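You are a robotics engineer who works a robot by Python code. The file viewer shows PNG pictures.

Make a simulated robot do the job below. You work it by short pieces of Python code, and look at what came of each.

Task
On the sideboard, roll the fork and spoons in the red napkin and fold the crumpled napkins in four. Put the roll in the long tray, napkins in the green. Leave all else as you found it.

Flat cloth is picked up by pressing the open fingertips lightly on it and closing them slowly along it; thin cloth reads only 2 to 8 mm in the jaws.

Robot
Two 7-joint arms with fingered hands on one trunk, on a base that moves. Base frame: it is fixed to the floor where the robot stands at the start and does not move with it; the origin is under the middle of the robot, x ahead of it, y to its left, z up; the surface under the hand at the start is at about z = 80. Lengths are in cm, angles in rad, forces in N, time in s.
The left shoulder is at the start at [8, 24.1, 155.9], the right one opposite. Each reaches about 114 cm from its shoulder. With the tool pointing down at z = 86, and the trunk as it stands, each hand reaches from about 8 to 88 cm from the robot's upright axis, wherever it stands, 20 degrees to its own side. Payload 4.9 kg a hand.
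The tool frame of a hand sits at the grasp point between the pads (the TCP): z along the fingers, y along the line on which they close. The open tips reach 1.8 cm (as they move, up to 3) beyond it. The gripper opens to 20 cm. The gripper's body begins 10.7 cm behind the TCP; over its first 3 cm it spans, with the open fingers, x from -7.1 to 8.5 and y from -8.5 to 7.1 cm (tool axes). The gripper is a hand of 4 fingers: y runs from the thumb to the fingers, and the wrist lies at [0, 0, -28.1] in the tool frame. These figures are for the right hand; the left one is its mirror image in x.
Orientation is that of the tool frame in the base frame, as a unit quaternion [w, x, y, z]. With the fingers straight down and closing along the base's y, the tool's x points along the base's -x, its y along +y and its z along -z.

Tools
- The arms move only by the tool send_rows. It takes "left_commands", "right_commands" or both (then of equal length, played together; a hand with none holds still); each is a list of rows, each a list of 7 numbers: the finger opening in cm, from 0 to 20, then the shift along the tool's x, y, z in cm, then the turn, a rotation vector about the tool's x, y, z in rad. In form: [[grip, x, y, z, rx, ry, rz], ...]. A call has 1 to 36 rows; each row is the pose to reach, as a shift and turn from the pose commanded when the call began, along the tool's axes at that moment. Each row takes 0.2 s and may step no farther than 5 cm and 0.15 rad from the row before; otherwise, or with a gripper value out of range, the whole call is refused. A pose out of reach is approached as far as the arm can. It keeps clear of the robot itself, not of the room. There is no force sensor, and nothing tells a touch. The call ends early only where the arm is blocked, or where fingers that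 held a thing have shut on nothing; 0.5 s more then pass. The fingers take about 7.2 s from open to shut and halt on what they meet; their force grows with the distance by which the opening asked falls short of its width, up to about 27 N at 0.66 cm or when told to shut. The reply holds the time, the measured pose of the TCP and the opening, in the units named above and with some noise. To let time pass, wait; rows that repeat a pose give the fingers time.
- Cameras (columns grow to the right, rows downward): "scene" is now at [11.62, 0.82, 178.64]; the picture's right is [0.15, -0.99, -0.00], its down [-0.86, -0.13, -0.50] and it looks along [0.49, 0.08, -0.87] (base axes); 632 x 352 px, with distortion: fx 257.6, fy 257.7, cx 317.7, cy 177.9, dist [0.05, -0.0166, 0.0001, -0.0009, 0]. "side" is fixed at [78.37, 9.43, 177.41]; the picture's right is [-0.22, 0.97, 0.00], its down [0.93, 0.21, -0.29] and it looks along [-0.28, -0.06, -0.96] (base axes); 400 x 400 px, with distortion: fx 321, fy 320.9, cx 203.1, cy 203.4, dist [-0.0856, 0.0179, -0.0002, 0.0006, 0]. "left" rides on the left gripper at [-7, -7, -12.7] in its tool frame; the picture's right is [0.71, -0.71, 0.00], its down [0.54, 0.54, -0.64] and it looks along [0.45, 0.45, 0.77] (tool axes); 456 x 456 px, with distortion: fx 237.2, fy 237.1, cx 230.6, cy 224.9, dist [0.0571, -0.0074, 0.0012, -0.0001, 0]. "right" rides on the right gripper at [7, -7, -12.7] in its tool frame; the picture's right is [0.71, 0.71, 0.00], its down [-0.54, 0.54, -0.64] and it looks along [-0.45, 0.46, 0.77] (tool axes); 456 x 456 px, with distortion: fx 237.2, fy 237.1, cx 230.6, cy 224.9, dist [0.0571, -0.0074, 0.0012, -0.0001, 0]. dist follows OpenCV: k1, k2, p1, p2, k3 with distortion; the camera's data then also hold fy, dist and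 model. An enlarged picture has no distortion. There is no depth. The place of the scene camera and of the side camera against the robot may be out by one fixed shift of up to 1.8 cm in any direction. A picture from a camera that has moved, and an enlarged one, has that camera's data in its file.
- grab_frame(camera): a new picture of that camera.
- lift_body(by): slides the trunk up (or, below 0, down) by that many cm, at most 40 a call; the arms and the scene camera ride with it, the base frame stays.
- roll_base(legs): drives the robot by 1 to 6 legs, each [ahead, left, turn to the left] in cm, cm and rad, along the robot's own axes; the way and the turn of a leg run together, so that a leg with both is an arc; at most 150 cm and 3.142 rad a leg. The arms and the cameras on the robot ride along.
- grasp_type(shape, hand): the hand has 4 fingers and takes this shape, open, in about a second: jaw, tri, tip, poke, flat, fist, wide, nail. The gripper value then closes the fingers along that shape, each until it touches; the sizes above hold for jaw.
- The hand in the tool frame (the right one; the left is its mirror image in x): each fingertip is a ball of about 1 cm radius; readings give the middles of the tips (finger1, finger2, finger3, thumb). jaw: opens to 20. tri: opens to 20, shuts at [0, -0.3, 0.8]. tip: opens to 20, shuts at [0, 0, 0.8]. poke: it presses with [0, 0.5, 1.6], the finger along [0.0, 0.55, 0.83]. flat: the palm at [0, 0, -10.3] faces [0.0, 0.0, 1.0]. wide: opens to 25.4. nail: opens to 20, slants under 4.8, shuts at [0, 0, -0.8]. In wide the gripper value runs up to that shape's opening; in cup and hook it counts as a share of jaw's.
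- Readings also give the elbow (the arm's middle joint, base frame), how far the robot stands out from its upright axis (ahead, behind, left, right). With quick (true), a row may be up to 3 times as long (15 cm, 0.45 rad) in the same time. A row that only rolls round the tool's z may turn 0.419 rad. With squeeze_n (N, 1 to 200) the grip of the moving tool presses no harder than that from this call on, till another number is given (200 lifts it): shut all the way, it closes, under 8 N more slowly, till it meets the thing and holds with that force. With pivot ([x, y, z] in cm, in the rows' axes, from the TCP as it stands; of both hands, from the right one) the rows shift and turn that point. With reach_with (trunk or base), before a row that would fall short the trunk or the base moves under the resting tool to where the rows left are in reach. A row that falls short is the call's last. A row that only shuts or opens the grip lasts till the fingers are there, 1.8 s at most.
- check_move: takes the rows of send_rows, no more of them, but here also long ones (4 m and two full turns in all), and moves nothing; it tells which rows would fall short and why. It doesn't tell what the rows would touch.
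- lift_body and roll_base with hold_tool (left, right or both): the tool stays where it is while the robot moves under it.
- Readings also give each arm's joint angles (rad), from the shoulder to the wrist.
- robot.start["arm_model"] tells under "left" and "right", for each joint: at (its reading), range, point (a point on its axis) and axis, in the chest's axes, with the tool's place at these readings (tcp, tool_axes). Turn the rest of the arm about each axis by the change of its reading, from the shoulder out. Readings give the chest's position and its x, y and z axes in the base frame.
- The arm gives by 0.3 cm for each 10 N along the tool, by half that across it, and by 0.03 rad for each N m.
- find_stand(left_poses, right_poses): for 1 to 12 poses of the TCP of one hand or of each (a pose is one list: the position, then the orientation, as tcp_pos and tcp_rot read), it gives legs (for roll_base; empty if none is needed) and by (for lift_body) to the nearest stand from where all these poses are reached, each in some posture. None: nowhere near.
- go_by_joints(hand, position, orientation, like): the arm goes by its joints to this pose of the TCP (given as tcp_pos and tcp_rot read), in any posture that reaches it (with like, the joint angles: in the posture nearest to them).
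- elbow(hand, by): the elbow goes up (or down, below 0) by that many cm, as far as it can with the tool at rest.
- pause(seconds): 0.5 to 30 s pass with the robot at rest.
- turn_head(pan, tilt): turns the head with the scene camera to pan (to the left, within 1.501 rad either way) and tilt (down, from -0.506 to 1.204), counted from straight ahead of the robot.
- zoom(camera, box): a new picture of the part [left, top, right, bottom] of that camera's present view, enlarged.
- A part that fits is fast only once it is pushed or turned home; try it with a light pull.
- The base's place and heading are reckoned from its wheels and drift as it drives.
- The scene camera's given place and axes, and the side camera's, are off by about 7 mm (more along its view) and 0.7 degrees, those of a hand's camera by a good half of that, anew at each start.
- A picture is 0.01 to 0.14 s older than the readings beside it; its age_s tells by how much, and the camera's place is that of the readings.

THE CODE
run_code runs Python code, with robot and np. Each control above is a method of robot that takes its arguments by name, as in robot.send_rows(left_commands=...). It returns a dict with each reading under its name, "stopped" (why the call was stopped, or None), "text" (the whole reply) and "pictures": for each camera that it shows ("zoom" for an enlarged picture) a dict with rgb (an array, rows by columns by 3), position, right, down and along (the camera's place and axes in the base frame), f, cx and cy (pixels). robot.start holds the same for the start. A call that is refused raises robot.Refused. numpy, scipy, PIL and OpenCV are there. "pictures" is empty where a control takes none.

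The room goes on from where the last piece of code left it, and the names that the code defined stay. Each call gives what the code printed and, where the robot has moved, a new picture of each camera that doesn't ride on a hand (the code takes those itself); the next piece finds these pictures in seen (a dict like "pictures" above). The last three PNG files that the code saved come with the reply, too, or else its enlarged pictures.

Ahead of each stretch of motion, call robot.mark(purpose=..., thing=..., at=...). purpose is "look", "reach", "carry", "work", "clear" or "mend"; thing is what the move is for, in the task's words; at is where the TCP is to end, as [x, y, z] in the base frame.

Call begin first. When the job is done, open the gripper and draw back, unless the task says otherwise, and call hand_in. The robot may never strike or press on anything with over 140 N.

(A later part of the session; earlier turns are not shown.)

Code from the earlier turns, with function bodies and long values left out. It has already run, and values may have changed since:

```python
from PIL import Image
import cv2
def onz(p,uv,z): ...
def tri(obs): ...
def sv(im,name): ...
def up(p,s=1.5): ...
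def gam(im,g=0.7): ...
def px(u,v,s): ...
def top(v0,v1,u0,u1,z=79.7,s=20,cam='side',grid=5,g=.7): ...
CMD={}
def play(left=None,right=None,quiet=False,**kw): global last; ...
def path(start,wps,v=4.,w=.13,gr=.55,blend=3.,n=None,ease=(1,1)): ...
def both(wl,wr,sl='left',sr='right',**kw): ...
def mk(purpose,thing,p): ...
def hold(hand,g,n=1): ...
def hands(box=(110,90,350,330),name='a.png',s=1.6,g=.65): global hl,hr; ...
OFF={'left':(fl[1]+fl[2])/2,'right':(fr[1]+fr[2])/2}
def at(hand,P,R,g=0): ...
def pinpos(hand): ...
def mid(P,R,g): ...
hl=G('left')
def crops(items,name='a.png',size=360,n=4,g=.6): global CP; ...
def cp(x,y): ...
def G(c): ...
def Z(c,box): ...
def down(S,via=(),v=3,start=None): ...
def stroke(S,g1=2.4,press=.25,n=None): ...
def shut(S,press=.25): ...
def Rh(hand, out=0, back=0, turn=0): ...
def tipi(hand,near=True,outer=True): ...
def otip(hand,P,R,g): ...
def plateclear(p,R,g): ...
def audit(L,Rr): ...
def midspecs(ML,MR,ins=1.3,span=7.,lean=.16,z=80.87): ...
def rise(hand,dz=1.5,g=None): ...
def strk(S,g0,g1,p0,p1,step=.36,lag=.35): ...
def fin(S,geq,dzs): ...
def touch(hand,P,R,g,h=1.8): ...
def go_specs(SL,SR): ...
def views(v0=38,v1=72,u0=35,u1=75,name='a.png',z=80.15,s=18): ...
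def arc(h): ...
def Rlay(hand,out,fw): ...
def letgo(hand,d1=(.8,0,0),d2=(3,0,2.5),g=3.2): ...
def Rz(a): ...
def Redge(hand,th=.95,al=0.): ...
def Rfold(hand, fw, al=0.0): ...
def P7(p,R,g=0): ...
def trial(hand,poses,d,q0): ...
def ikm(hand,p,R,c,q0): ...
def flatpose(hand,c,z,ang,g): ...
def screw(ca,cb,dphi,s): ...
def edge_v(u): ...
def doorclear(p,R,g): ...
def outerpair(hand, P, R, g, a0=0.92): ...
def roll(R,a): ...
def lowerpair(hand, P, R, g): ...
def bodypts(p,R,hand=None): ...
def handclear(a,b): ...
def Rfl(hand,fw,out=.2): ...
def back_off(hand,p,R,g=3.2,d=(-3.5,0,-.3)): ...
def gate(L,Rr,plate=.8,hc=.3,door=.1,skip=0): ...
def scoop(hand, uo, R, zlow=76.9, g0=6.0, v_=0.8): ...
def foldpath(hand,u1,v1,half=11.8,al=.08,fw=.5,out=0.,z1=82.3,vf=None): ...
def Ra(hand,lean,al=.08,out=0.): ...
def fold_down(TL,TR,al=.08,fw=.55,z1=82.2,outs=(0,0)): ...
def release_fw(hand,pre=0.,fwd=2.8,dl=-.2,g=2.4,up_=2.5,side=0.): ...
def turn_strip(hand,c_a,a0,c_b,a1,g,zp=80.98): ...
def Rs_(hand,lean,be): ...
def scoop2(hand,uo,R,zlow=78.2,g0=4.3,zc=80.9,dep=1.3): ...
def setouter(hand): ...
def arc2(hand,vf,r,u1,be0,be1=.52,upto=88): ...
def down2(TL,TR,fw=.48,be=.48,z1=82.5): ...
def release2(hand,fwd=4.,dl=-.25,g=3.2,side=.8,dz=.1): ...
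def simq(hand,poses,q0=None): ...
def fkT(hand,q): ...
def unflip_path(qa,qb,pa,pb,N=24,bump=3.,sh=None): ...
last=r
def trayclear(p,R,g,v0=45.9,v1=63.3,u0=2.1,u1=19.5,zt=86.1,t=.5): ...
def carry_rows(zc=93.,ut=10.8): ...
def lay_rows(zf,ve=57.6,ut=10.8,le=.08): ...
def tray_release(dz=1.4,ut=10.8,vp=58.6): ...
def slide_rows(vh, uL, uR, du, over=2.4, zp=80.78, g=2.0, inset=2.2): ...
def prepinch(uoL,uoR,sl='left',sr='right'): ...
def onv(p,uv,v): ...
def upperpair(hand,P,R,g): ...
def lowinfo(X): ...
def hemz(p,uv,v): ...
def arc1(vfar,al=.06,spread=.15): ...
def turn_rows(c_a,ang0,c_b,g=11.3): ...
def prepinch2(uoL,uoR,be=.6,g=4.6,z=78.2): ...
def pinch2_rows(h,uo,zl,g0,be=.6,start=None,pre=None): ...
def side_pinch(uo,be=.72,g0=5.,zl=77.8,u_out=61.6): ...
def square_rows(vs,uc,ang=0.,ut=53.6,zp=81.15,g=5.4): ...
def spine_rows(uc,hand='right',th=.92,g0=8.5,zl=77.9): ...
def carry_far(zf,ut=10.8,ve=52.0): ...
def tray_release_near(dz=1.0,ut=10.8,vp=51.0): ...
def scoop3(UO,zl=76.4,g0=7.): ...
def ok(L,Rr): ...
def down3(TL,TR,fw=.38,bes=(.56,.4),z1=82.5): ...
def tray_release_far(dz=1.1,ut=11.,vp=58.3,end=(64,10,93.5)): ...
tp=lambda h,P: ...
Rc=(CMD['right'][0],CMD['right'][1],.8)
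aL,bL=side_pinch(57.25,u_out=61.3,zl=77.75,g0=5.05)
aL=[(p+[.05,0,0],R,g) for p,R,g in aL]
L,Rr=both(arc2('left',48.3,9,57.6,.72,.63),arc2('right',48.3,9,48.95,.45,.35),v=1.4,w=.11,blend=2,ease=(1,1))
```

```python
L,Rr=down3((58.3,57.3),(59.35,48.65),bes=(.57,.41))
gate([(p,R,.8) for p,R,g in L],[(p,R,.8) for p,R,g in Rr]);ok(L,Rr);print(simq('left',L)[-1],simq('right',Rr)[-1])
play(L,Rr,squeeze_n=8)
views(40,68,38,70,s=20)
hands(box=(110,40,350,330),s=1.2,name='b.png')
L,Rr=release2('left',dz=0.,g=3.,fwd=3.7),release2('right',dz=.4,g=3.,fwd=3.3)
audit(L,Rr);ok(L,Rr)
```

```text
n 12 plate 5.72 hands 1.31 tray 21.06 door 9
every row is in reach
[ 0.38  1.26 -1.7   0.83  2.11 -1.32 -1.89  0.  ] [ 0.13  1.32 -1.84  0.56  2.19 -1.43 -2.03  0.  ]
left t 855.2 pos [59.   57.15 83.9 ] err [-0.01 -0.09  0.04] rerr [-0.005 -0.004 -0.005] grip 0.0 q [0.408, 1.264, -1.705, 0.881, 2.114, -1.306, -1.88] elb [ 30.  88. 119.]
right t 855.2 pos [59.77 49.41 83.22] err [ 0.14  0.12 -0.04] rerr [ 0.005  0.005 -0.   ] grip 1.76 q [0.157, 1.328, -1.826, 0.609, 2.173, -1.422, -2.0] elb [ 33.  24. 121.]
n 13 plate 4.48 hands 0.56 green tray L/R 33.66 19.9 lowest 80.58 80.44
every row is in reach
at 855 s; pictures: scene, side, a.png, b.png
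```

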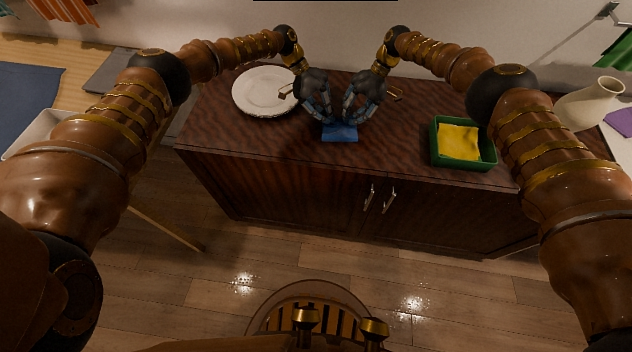

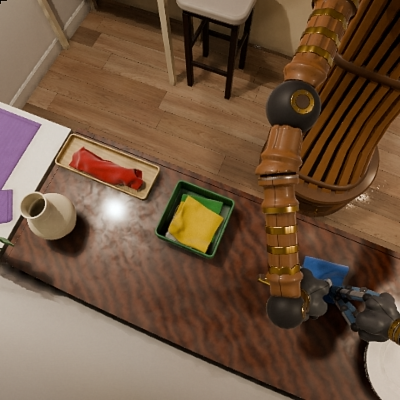

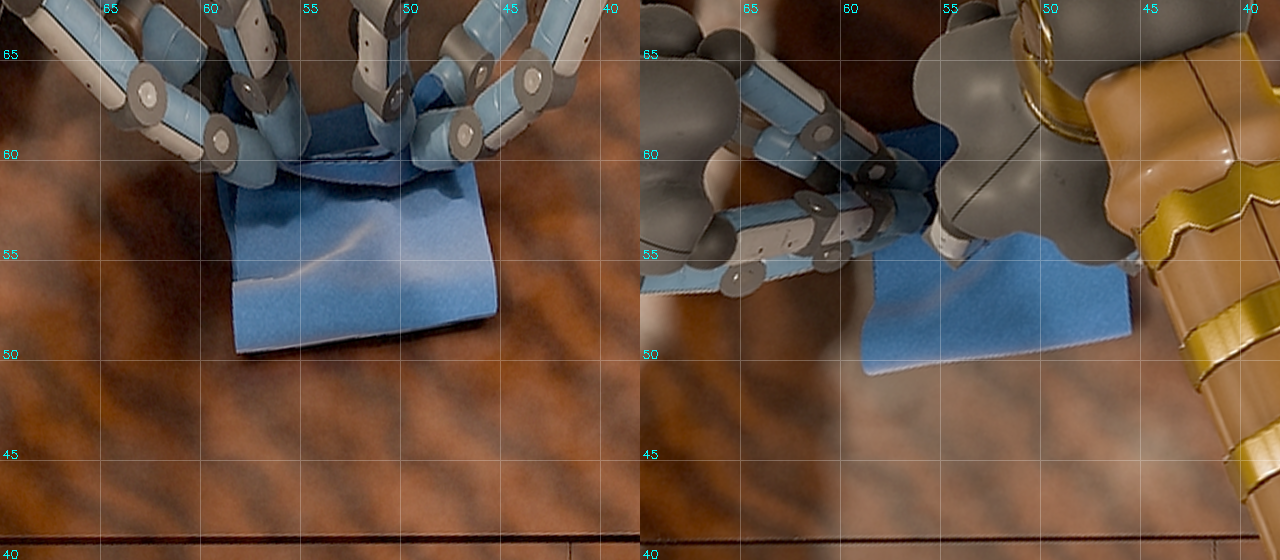

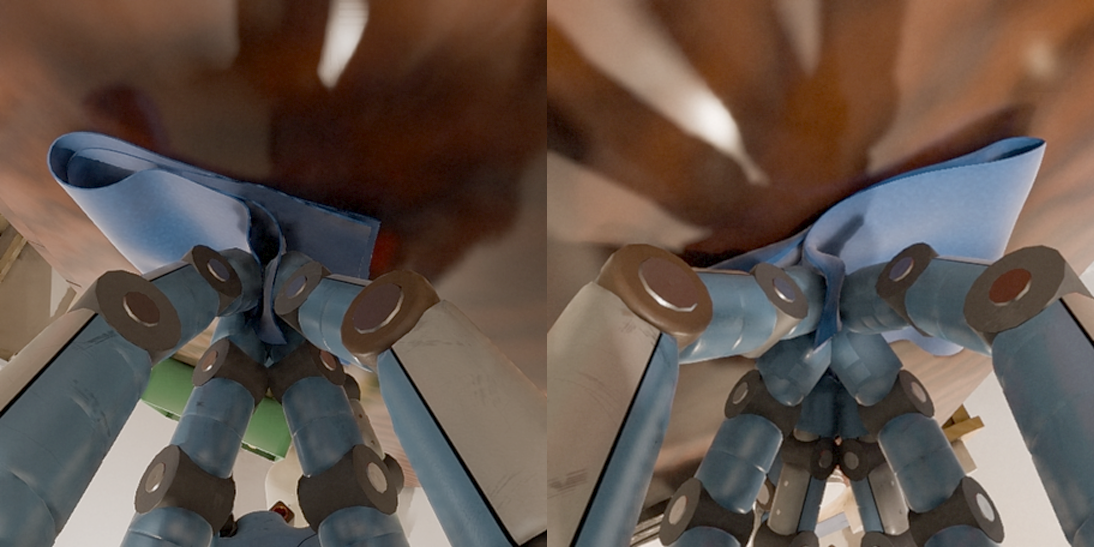

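```python
print(onz(hl,px(380,221,1.2),80.4).round(2),onz(hl,px(371,275,1.2),80.4).round(2))
crops([('scene',[61,53,81],16),('side',[61,55,81],26),('left',[62,52,80.5],60),('right',[62,50,80.5],70)],size=450,n=4,name='b.png',g=.5)
```

```text
[60.93 60.1  80.4 ] [61.6  56.67 80.4 ]
at 855 s; pictures: b.png
```

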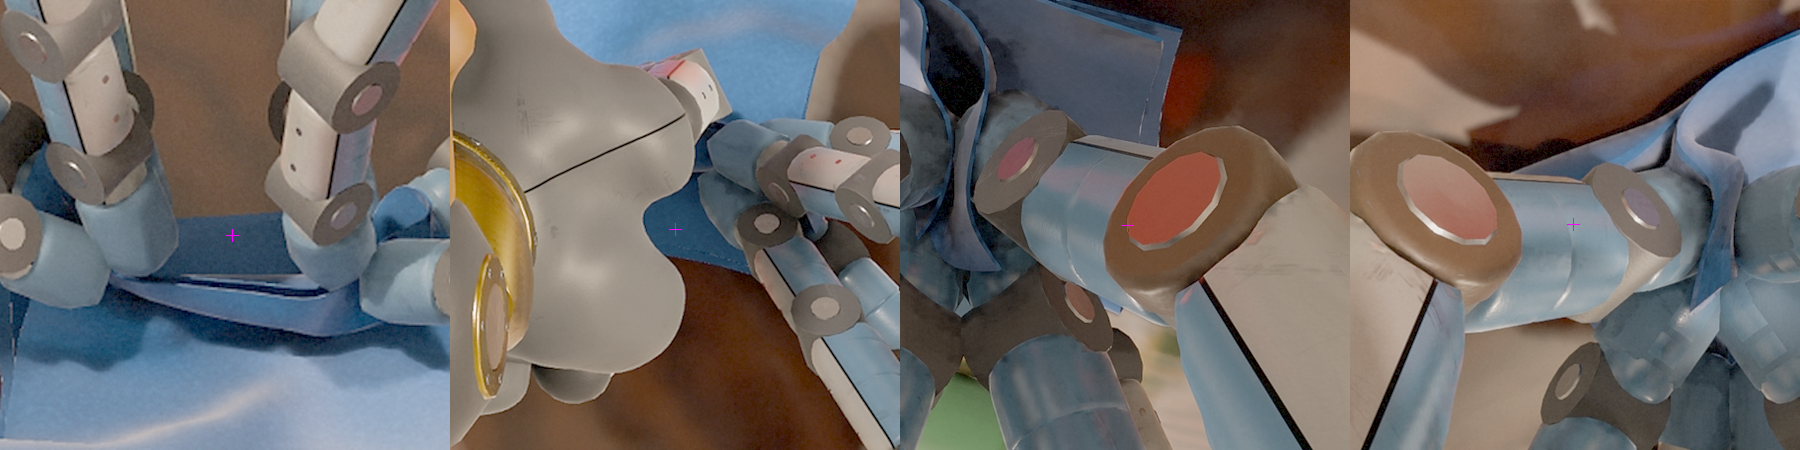

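```python
L,Rr=both([at('left',[58.25,57.6,82.4],Rz(.1)@Rs_('left',.38,.57),0)],[at('right',[60.25,49.05,82.5],Rz(.1)@Rs_('right',.33,.42),0)],v=.6,ease=(.5,0))
gate([(p,R,.8) for p,R,g in L],[(p,R,.8) for p,R,g in Rr]);ok(L,Rr)
play(L,Rr,squeeze_n=8,quiet=True)
L,Rr=release2('left',dz=0.,g=3.,fwd=3.7,side=1.2),release2('right',dz=.4,g=3.,fwd=3.3,side=.4)
audit(L,Rr);ok(L,Rr)
mk('clear','blue napkin',Rr[-1][0])
play(L,Rr)
views(40,68,38,70,s=20)
```

```text
n 3 plate 5.4 hands 1.36 tray 21.1 door 9
every row is in reach
n 13 plate 3.72 hands 0.62 green tray L/R 33.92 20.51 lowest 80.48 80.51
every row is in reach
left t 859.7 pos [63.09 59.44 86.71] err [-0.01 -0.02  0.02] rerr [-0.003 -0.004  0.   ] grip 3.12 q [0.534, 1.302, -1.7, 1.077, 1.991, -1.103, -1.871] elb [ 28.  93. 121.]
right t 859.7 pos [64.44 48.59 86.07] err [ 0.06  0.   -0.05] rerr [-0.002  0.003 -0.003] grip 2.92 q [0.307, 1.428, -1.873, 0.934, 2.049, -1.124, -1.941] elb [ 33.  18. 125.]
at 860 s; pictures: scene, side, a.png
```

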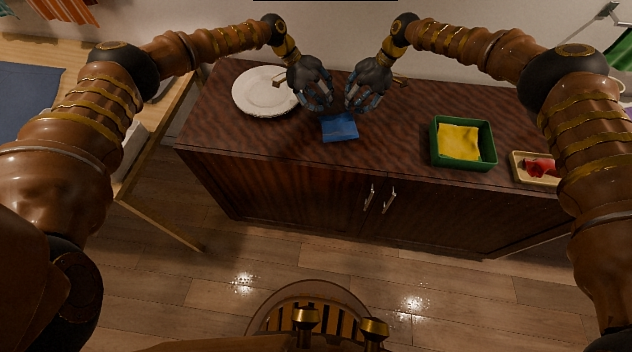

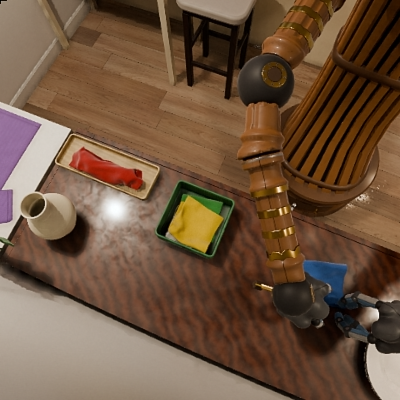

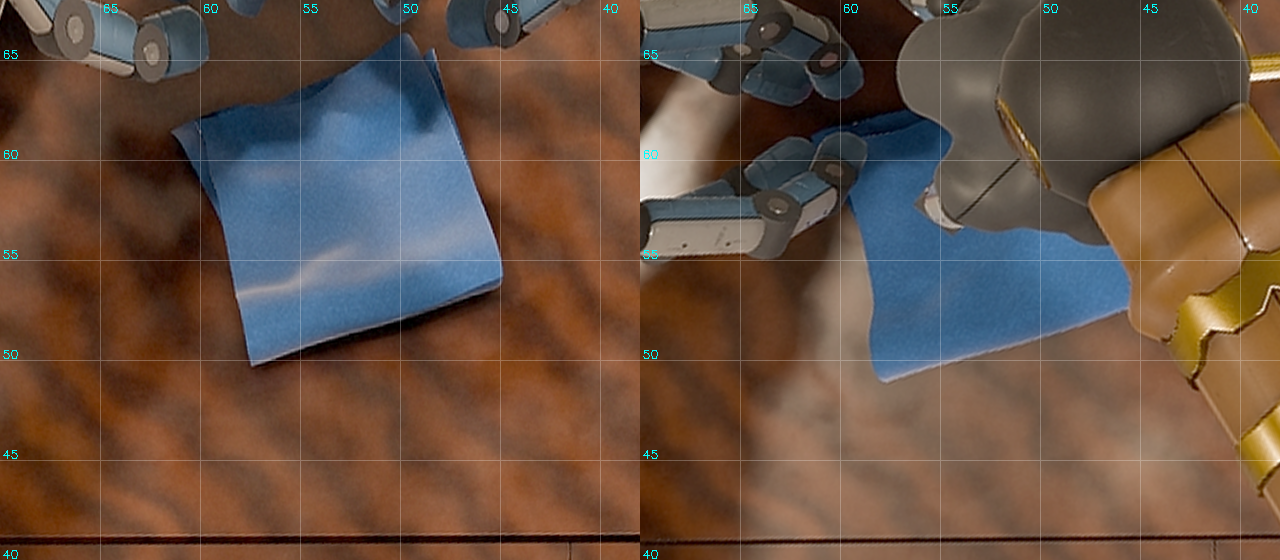

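```python
_,d_,s_=square_rows(50.9,53.5,ang=.29,ut=53.5)
pl=CMD['left']
L=path('left',[(pl[0]+[-2,5,5],Rs_('left',.05,.4),3.6),mid([48,74,98],Rh('left',.2,.15),6.),mid([29,79,101],Rh('left',.1,.35),10.)],v=[2.2,3,3],blend=4,ease=(.5,1.5))
gate(L,d_+s_);ok(L,d_+s_);print(len(L),len(d_),simq('left',L)[::4],simq('right',d_+s_)[::5])
mk('reach','blue napkin',d_[-1][0])
play(L[:len(d_)],d_,quiet=True)
mk('work','blue napkin',s_[-1][0])
play(L[len(d_):] or None,s_)
views(30,58,38,70,s=20)
crops([('scene',[54,10.8,84],27),('side',[54,10.8,84],42)],size=800,n=2,name='b.png',g=.8)
```

```text
n 23 plate 4.0 hands 2.17 tray 20.9 door 9
left hand would fall short: row 18, 19, 20, 21, 22, 23 (row 18: joint 4 at its end (1 is at the shoulder); short by 1.0 cm and 0.017 rad; the last pose is in reach with the trunk moved by 10.0 cm; with reach_with the robot looks for a place from which the rows are in reach)
Traceback (most recent call last):
  File "code340", line 5, in <module>
    gate(L,d_+s_);ok(L,d_+s_);print(len(L),len(d_),simq('left',L)[::4],simq('right',d_+s_)[::5])
                  ~~^^^^^^^^^
  File "code301", line 7, in ok
    txt=robot.check_move(**a)['text'];print(txt.split('\n')[0]);assert txt.startswith('every row')
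                                                                       ~~~~~~~~~~~~~~^^^^^^^^^^^^^
AssertionError
at 860 s; pictures: scene, side
```

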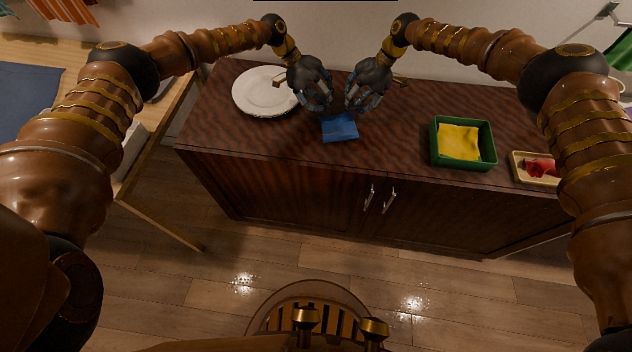

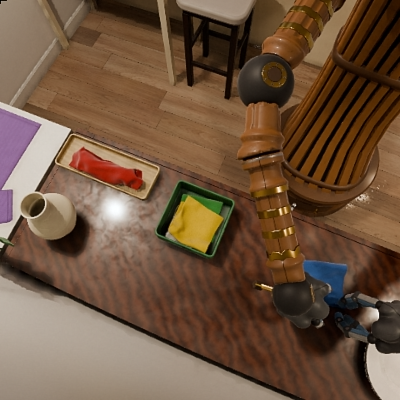

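```python
L=path('left',[(pl[0]+[-2,5,5],Rs_('left',.05,.4),3.6),mid([48,73,96],Rh('left',.2,.05),6.),mid([31,78,96],Rh('left',.05,.05),10.)],v=[2.2,3,3],blend=4,ease=(.5,1.5))
gate(L,d_+s_);ok(L,d_+s_);print(len(L),len(d_),simq('left',L)[::4],simq('right',d_+s_)[::5])
mk('reach','blue napkin',d_[-1][0])
play(L[:len(d_)],d_,quiet=True)
mk('work','blue napkin',s_[-1][0])
play(L[len(d_):] or None,s_)
views(30,58,38,70,s=20)
crops([('scene',[54,10.8,84],27),('side',[54,10.8,84],42)],size=800,n=2,name='b.png',g=.8)
```

```text
n 23 plate 3.99 hands 2.06 tray 20.9 door 9
every row is in reach
19 12 [[ 0.52  1.32 -1.71  1.07  1.98 -1.12 -1.87  0.  ]
 [ 0.66  1.5  -1.79  1.39  1.85 -1.13 -1.73  0.  ]
 [ 0.87  1.65 -1.85  1.8   1.71 -1.08 -1.5   0.  ]
 [ 1.    1.74 -1.89  2.08  1.59 -1.07 -1.33  0.  ]
 [ 1.09  1.8  -1.92  2.31  1.48 -1.08 -1.18  0.  ]] [[ 0.29  1.44 -1.89  0.94  2.03 -1.12 -1.93  0.  ]
 [ 0.15  1.57 -2.08  1.16  1.79 -1.1  -1.68  0.  ]
 [ 0.13  1.53 -2.1   1.14  1.77 -1.07 -1.66  0.  ]
 [ 0.17  1.58 -2.14  1.33  1.73 -1.02 -1.43  0.  ]
 [ 0.21  1.64 -2.18  1.59  1.64 -0.96 -1.04  0.  ]]
left t 865.0 pos [30.9  78.16 96.71] err [-0.06  0.12 -0.09] rerr [-0.002 -0.003 -0.003] grip 9.95 q [1.112, 1.848, -1.951, 2.354, 1.466, -1.038, -1.152] elb [ 11. 112. 144.]
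right t 865.0 pos [44.69 53.57 82.14] err [0.09 0.07 0.19] rerr [-0.003 -0.004  0.004] grip 5.42 q [0.194, 1.682, -2.224, 1.646, 1.646, -0.915, -0.953] elb [ 34.  22. 135.]
at 865 s; pictures: scene, side, a.png, b.png
```

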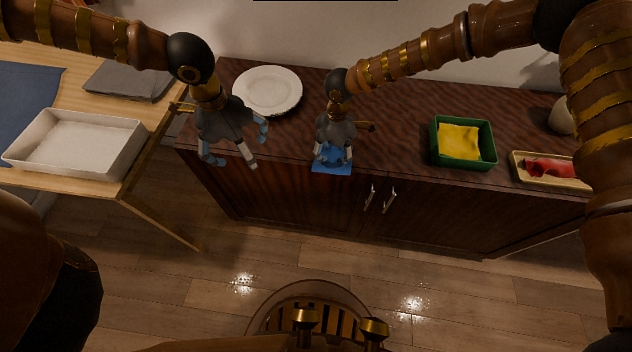

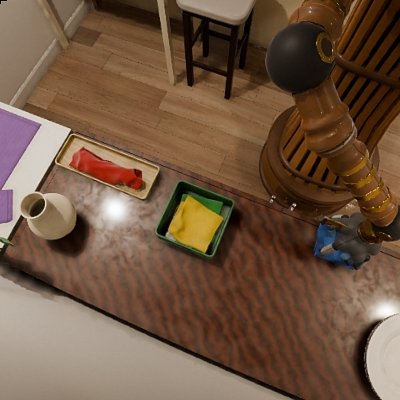

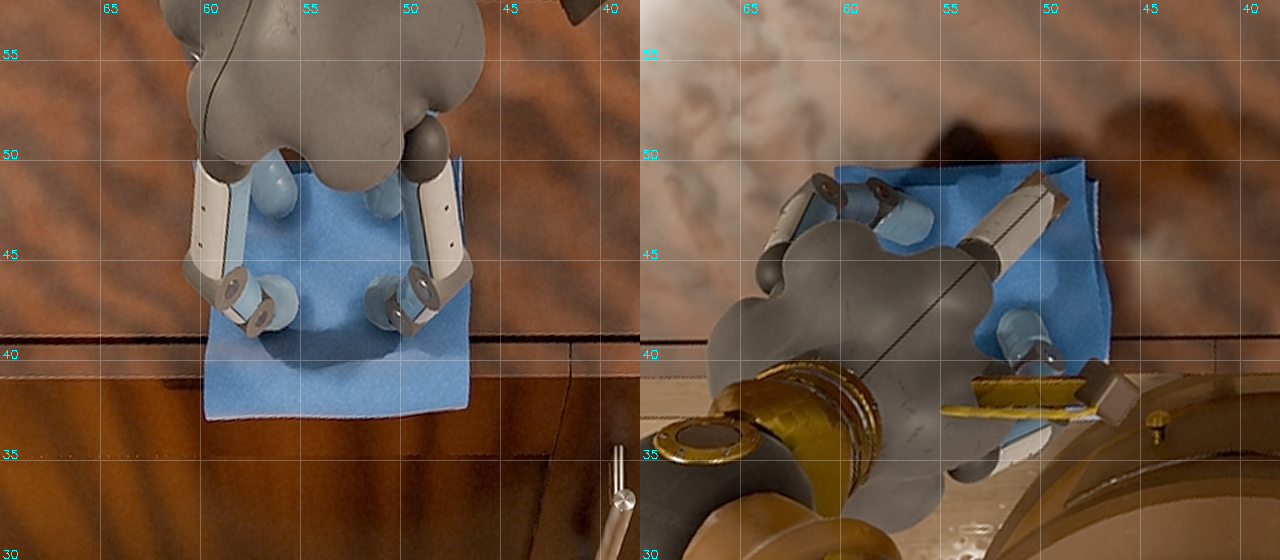

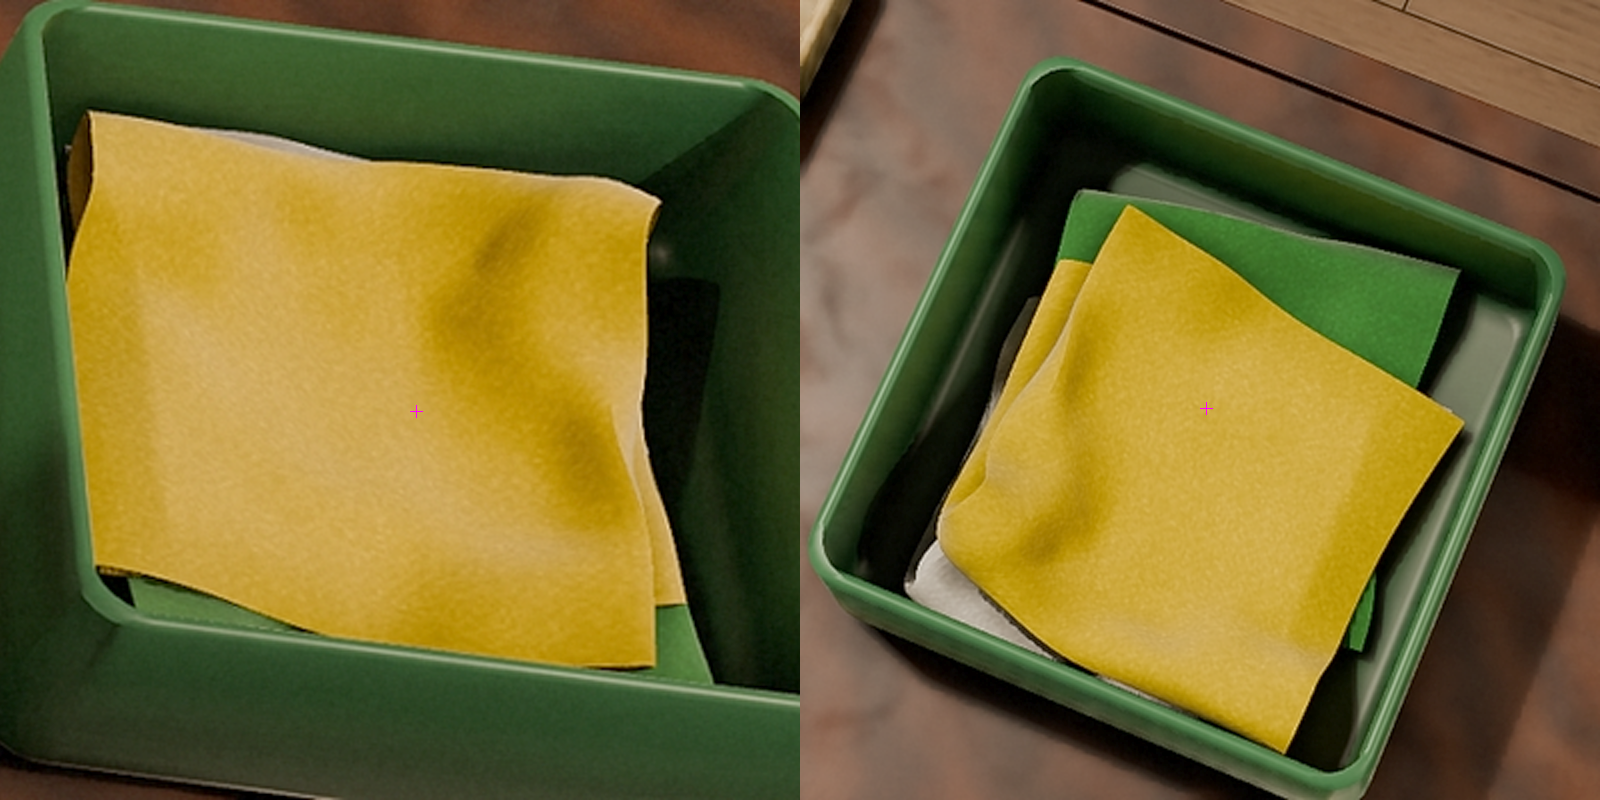

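```python
print('yellow corners',tri([cp(90,112),cp(1286,752)]),tri([cp(660,202),cp(941,540)]),tri([cp(654,664),cp(1128,205)]),tri([cp(681,603),cp(1059,260)]))
a_,b_=spine_rows(53.3)
gate([],(a_+b_)[3:]);ok([],a_+b_)
mk('reach','blue napkin',b_[-1][0])
play(right=a_+b_,squeeze_n=8,quiet=True)
play(right=hold('right',0,2),squeeze_n=8)
OFF['right']=np.array(last['right_fingertips']).mean(0);print(last['right_fingertips'],pinpos('right'))
hr=Z('right',[60,40,420,400])
sv(np.hstack([cv2.resize(gam(up(hr,1.2),.7),(600,600)),top(30,60,38,68,z=80.5,s=20)]),'a.png')
```

```text
yellow corners (array([62.79, 17.26, 83.18]), [0.08, 0.08]) (array([61.07,  4.76, 84.31]), [0.25, 0.25]) (array([48.52,  5.61, 82.88]), [0.03, 0.03]) (array([50.94,  4.22, 82.12]), [0.07, 0.07])
n 22 plate 23.65 hands 10.46 tray 26.8 door 0.21
every row is in reach
right t 872.4 pos [37.93 53.29 81.46] err [ 0.02 -0.01  0.03] rerr [ 0.002 -0.     0.001] grip 1.99 q [0.091, 1.431, -2.395, 2.093, 0.288, -1.658, 0.099] elb [ 34.  26. 124.]
[[1.39, 0.1, 0.48], [0.14, 1.27, 0.46], [-1.38, -0.07, 0.4], [0.02, -1.37, 0.59]] [38.28235994 53.25757359 81.12220671]
at 873 s; pictures: scene, side, a.png
```

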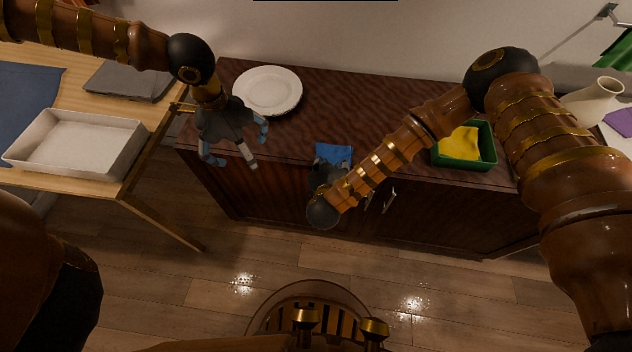

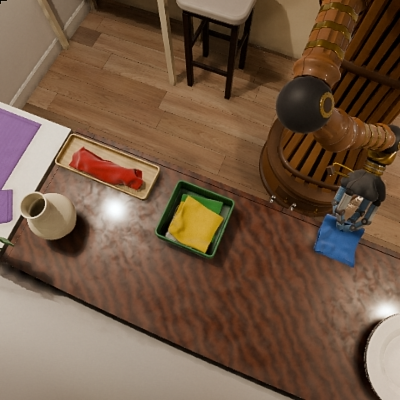

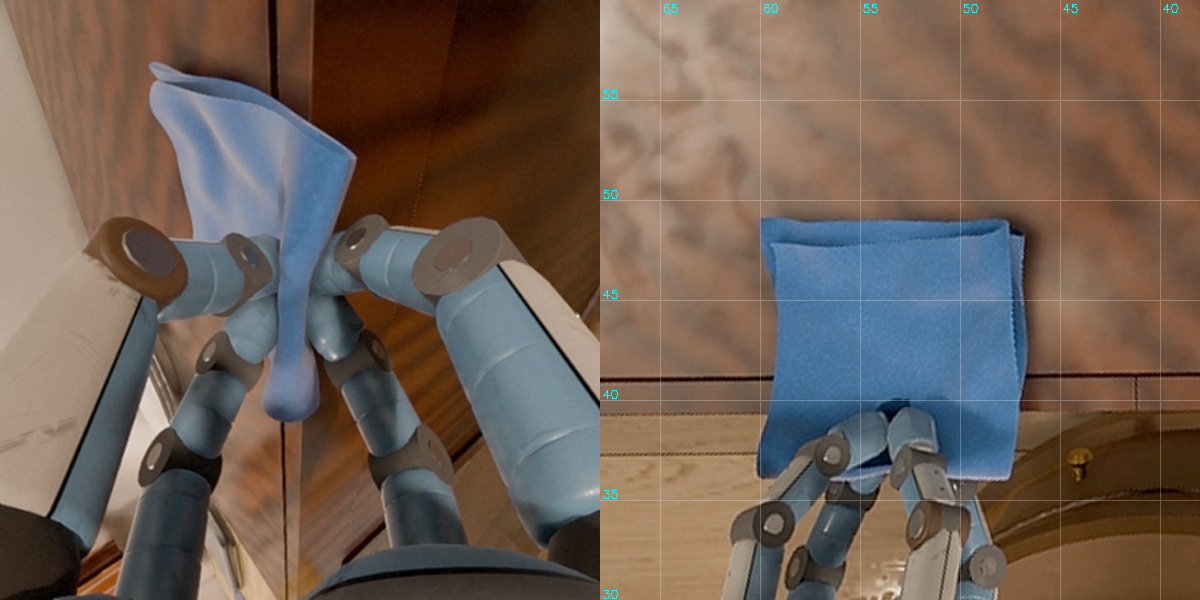

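```python
a_,b_=carry_far(85.7,ut=10.8,ve=52.2)
ok([],a_+b_);print(min(trayclear(*r) for r in a_+b_),min(handclear(CMD['left'],r) for r in a_))
mk('carry','blue napkin',b_[-1][0])
play(right=a_,squeeze_n=8,quiet=True)
crops([('scene',[66,10.8,89],40),('side',[66,10.8,89],50)],size=500,n=2)
play(right=b_,squeeze_n=8)
hr=Z('right',[60,40,420,400])
crops([('scene',[54,10.8,84],32),('side',[54,10.8,84],45)],size=600,n=2,name='b.png')
sv(np.hstack([np.array(Image.open('b.png')),cv2.resize(gam(up(hr,1.2),.7),(600,600))]),'b.png')
```

```text
every row is in reach
2.99 11.4
right t 883.8 pos [52.21 10.88 86.16] err [-0.04  0.03 -0.02] rerr [ 0.003 -0.002  0.002] grip 1.87 q [0.887, 1.646, -2.096, 1.504, 1.744, -1.114, -1.801] elb [ 21.  -6. 134.]
at 884 s; pictures: scene, side, a.png, b.png
```

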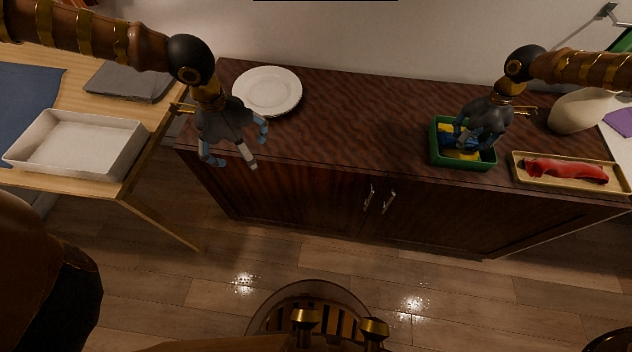

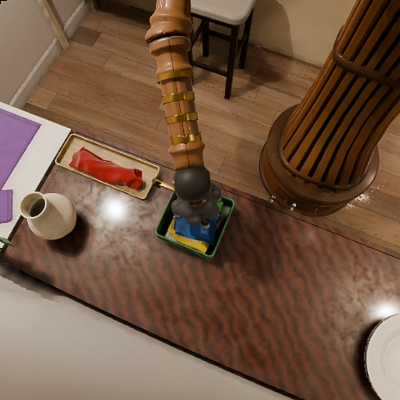

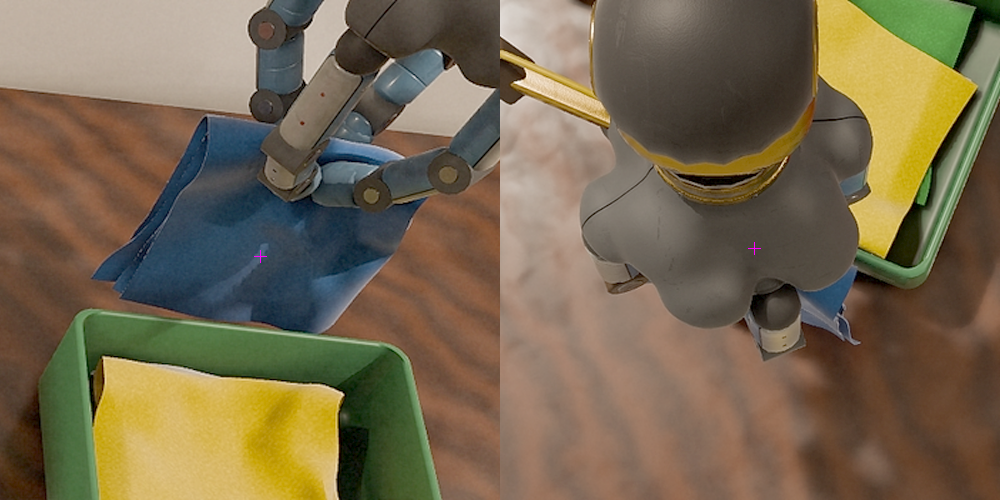

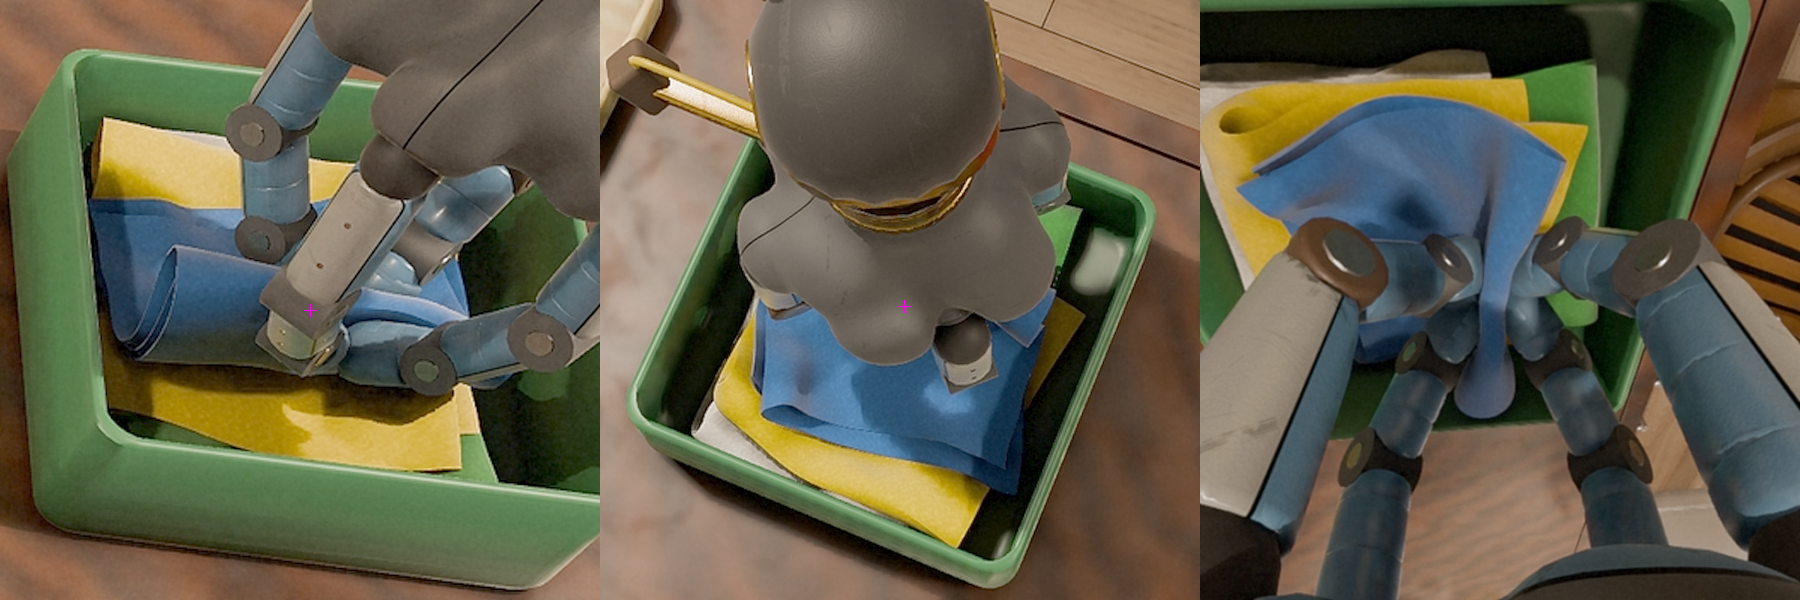

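```python
h='right';ut=10.8;vp=51.1;z=pinpos(h)[2]+.6
a_=path(h,[at(h,[vp,ut,z],Redge(h,-.12,0),0)],v=.7,w=.08,ease=(.5,0))
b_=[at(h,[vp-.27*i,ut,z],Redge(h,-.12-.05*i,0),2.8) for i in(1,2,3)]
c_2=path(b_[-1],[at(h,[vp-1.8,ut,z+.3],Redge(h,-.42,0),2.8),at(h,[vp-2.8,ut,z+3.4],Redge(h,-.4,0),2.8),at(h,[44,14,95],Redge(h,-.25,0),4.5),mid([31,22,96],Redge(h,.05,0),10.)],v=[.5,1.2,2.2,2.6],w=.09,blend=1.2,ease=(0,1.5))
tc=min(trayclear(*r) for r in a_+b_+c_2);print(tc);assert tc>.6;ok([],a_+b_+c_2)
play(right=a_,squeeze_n=8,quiet=True)
mk('clear','blue napkin',c_2[-1][0])
play(right=b_+c_2)
crops([('scene',[54,10.8,84],27),('side',[54,10.8,84],42)],size=800,n=2,name='b.png',g=.8)
```

```text
1.03
every row is in reach
right t 889.6 pos [31.01 22.02 96.79] err [ 0.05  0.02 -0.01] rerr [0.001 0.001 0.004] grip 9.87 q [1.115, 1.883, -1.979, 2.365, 1.45, -1.047, -1.117] elb [ 13. -10. 145.]
at 890 s; pictures: scene, side, b.png
```

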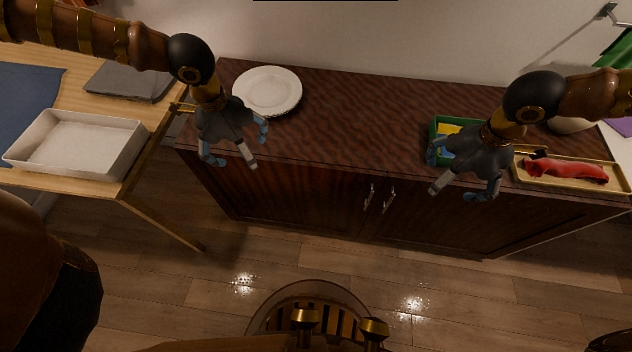

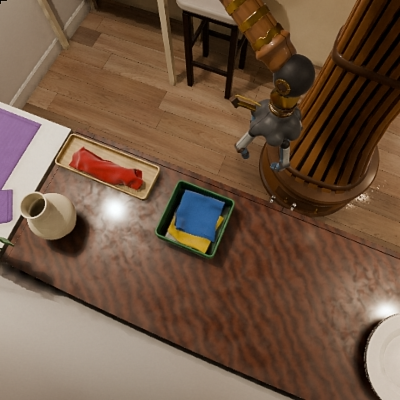

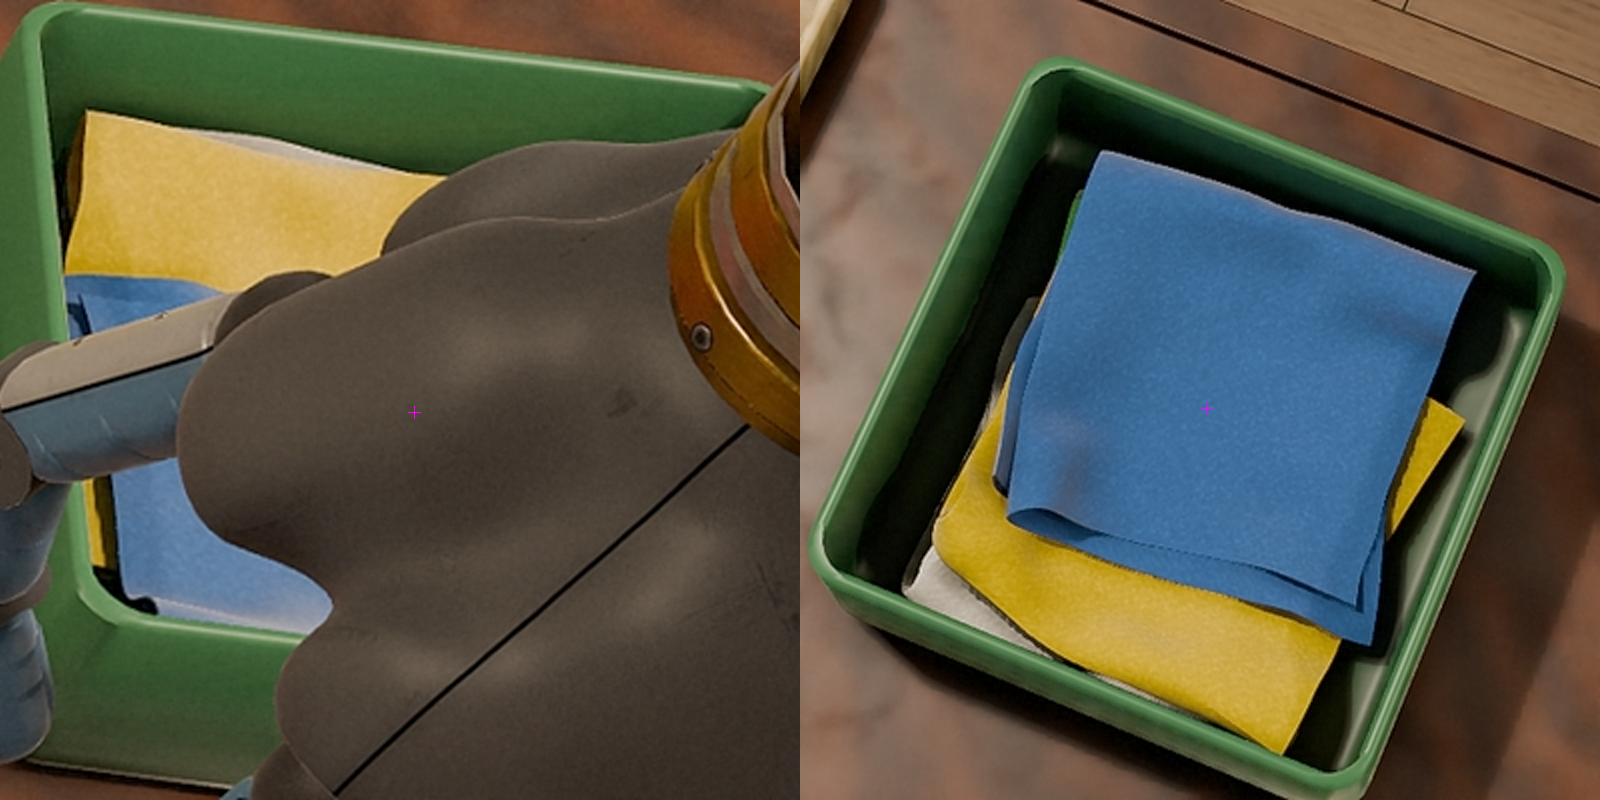

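```python
print('blue near-left corner',tri([cp(122,598),cp(1476,272)]),'far-left',tri([cp(80,293),cp(1361,612)]))
crops([('side',[49,-23,82],62),('scene',[49,-23,82],34),('right',[54,10.8,84],75),('side',[72,-29,88],50),('scene',[72,85,83],34),('scene',[39,35,72],45)],size=560,n=3,name='b.png',g=.7)
views(36,92,-45,75,s=7.5,z=81)
```

```text
blue near-left corner (array([46.96, 17.55, 84.66]), [0.64, 0.64]) far-left (array([57.72, 17.6 , 82.47]), [0.14, 0.14])
at 890 s; pictures: b.png, a.png
```

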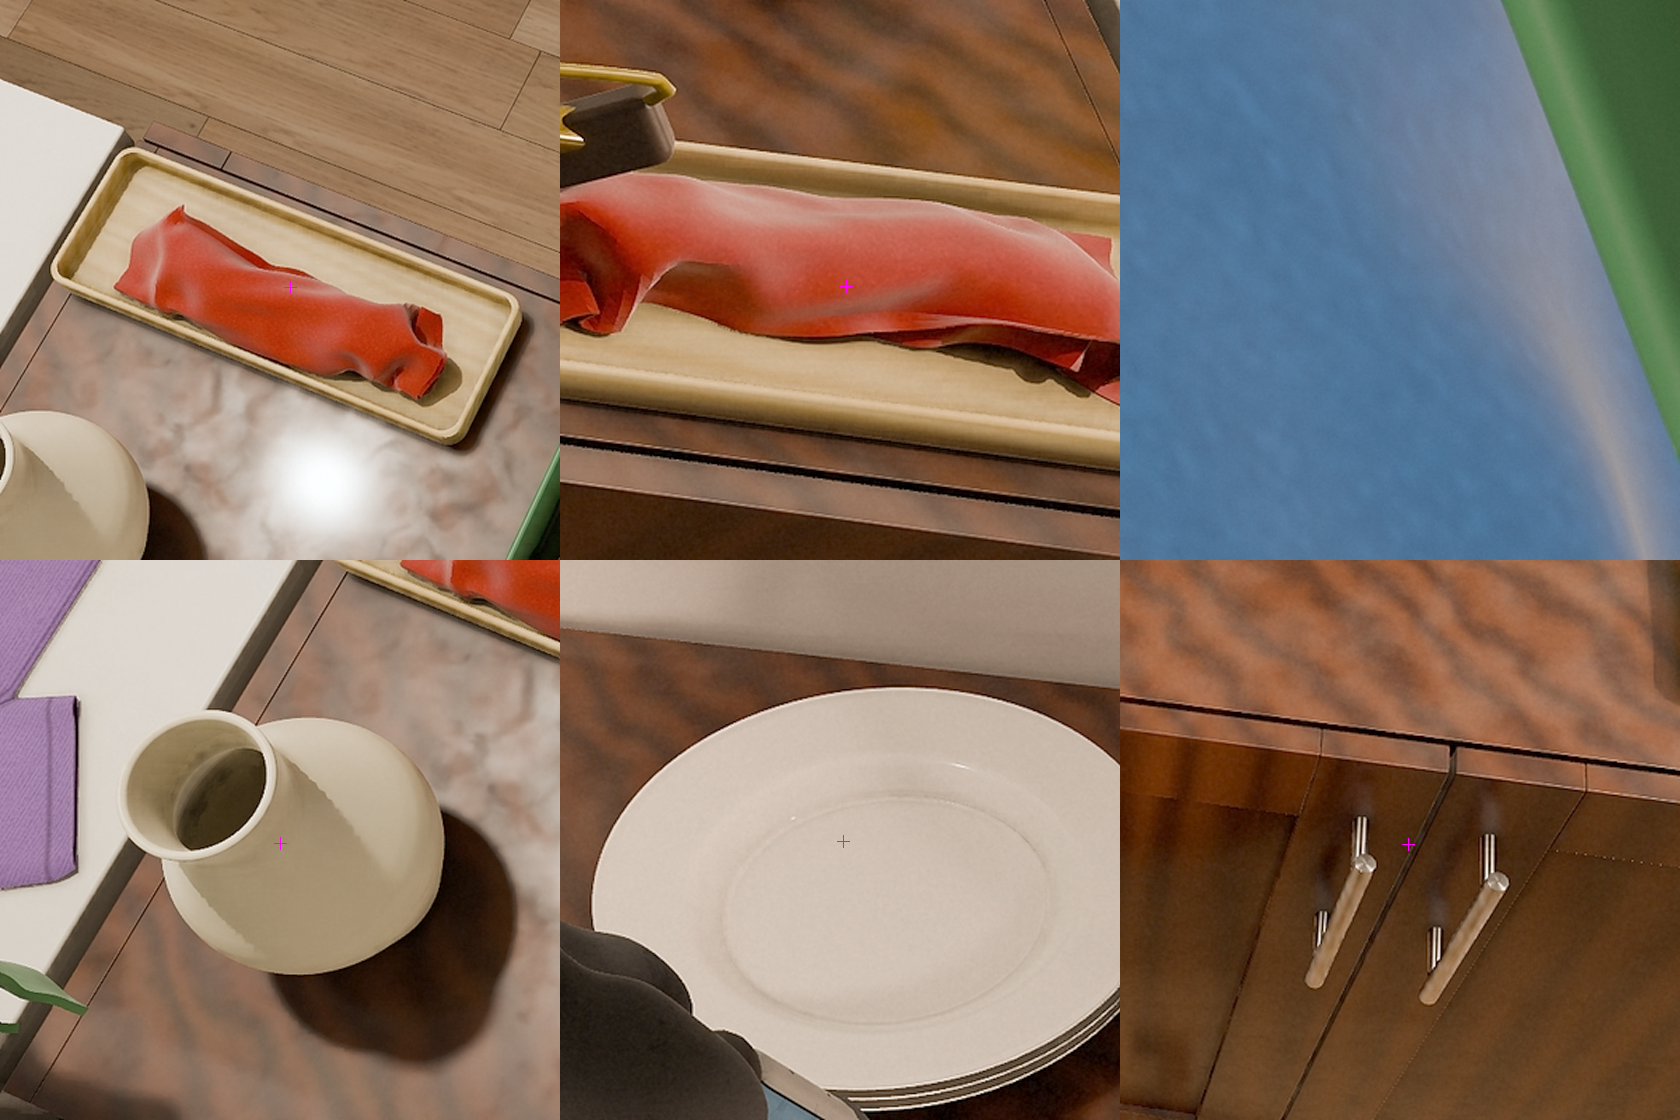

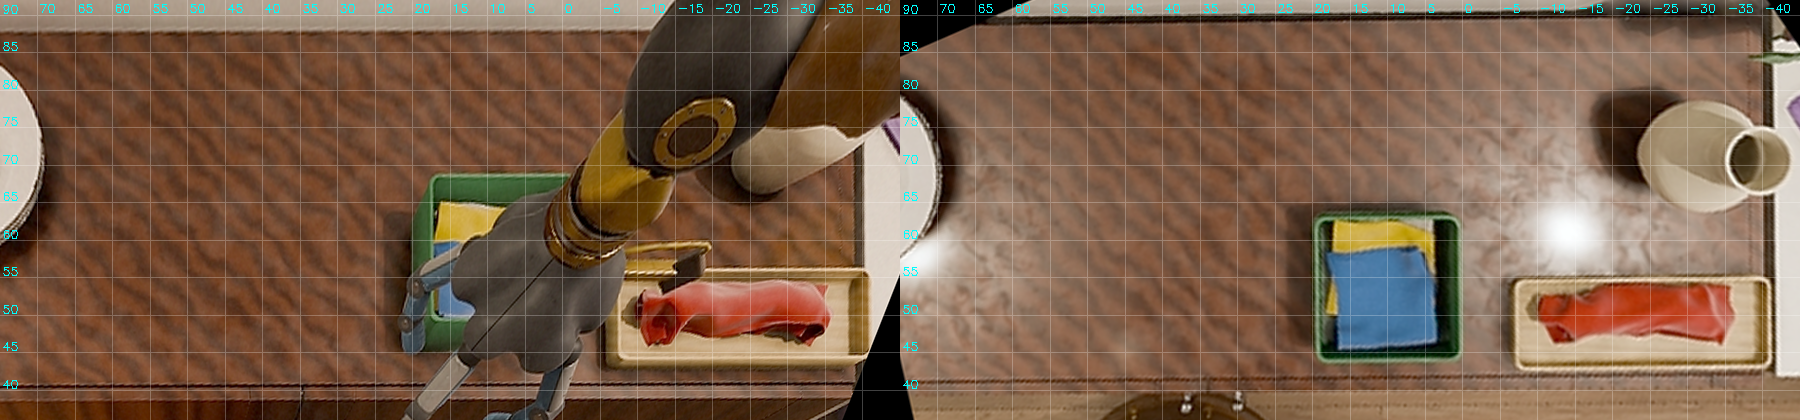

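Request:
hand_in()

```text
Handed in.
```

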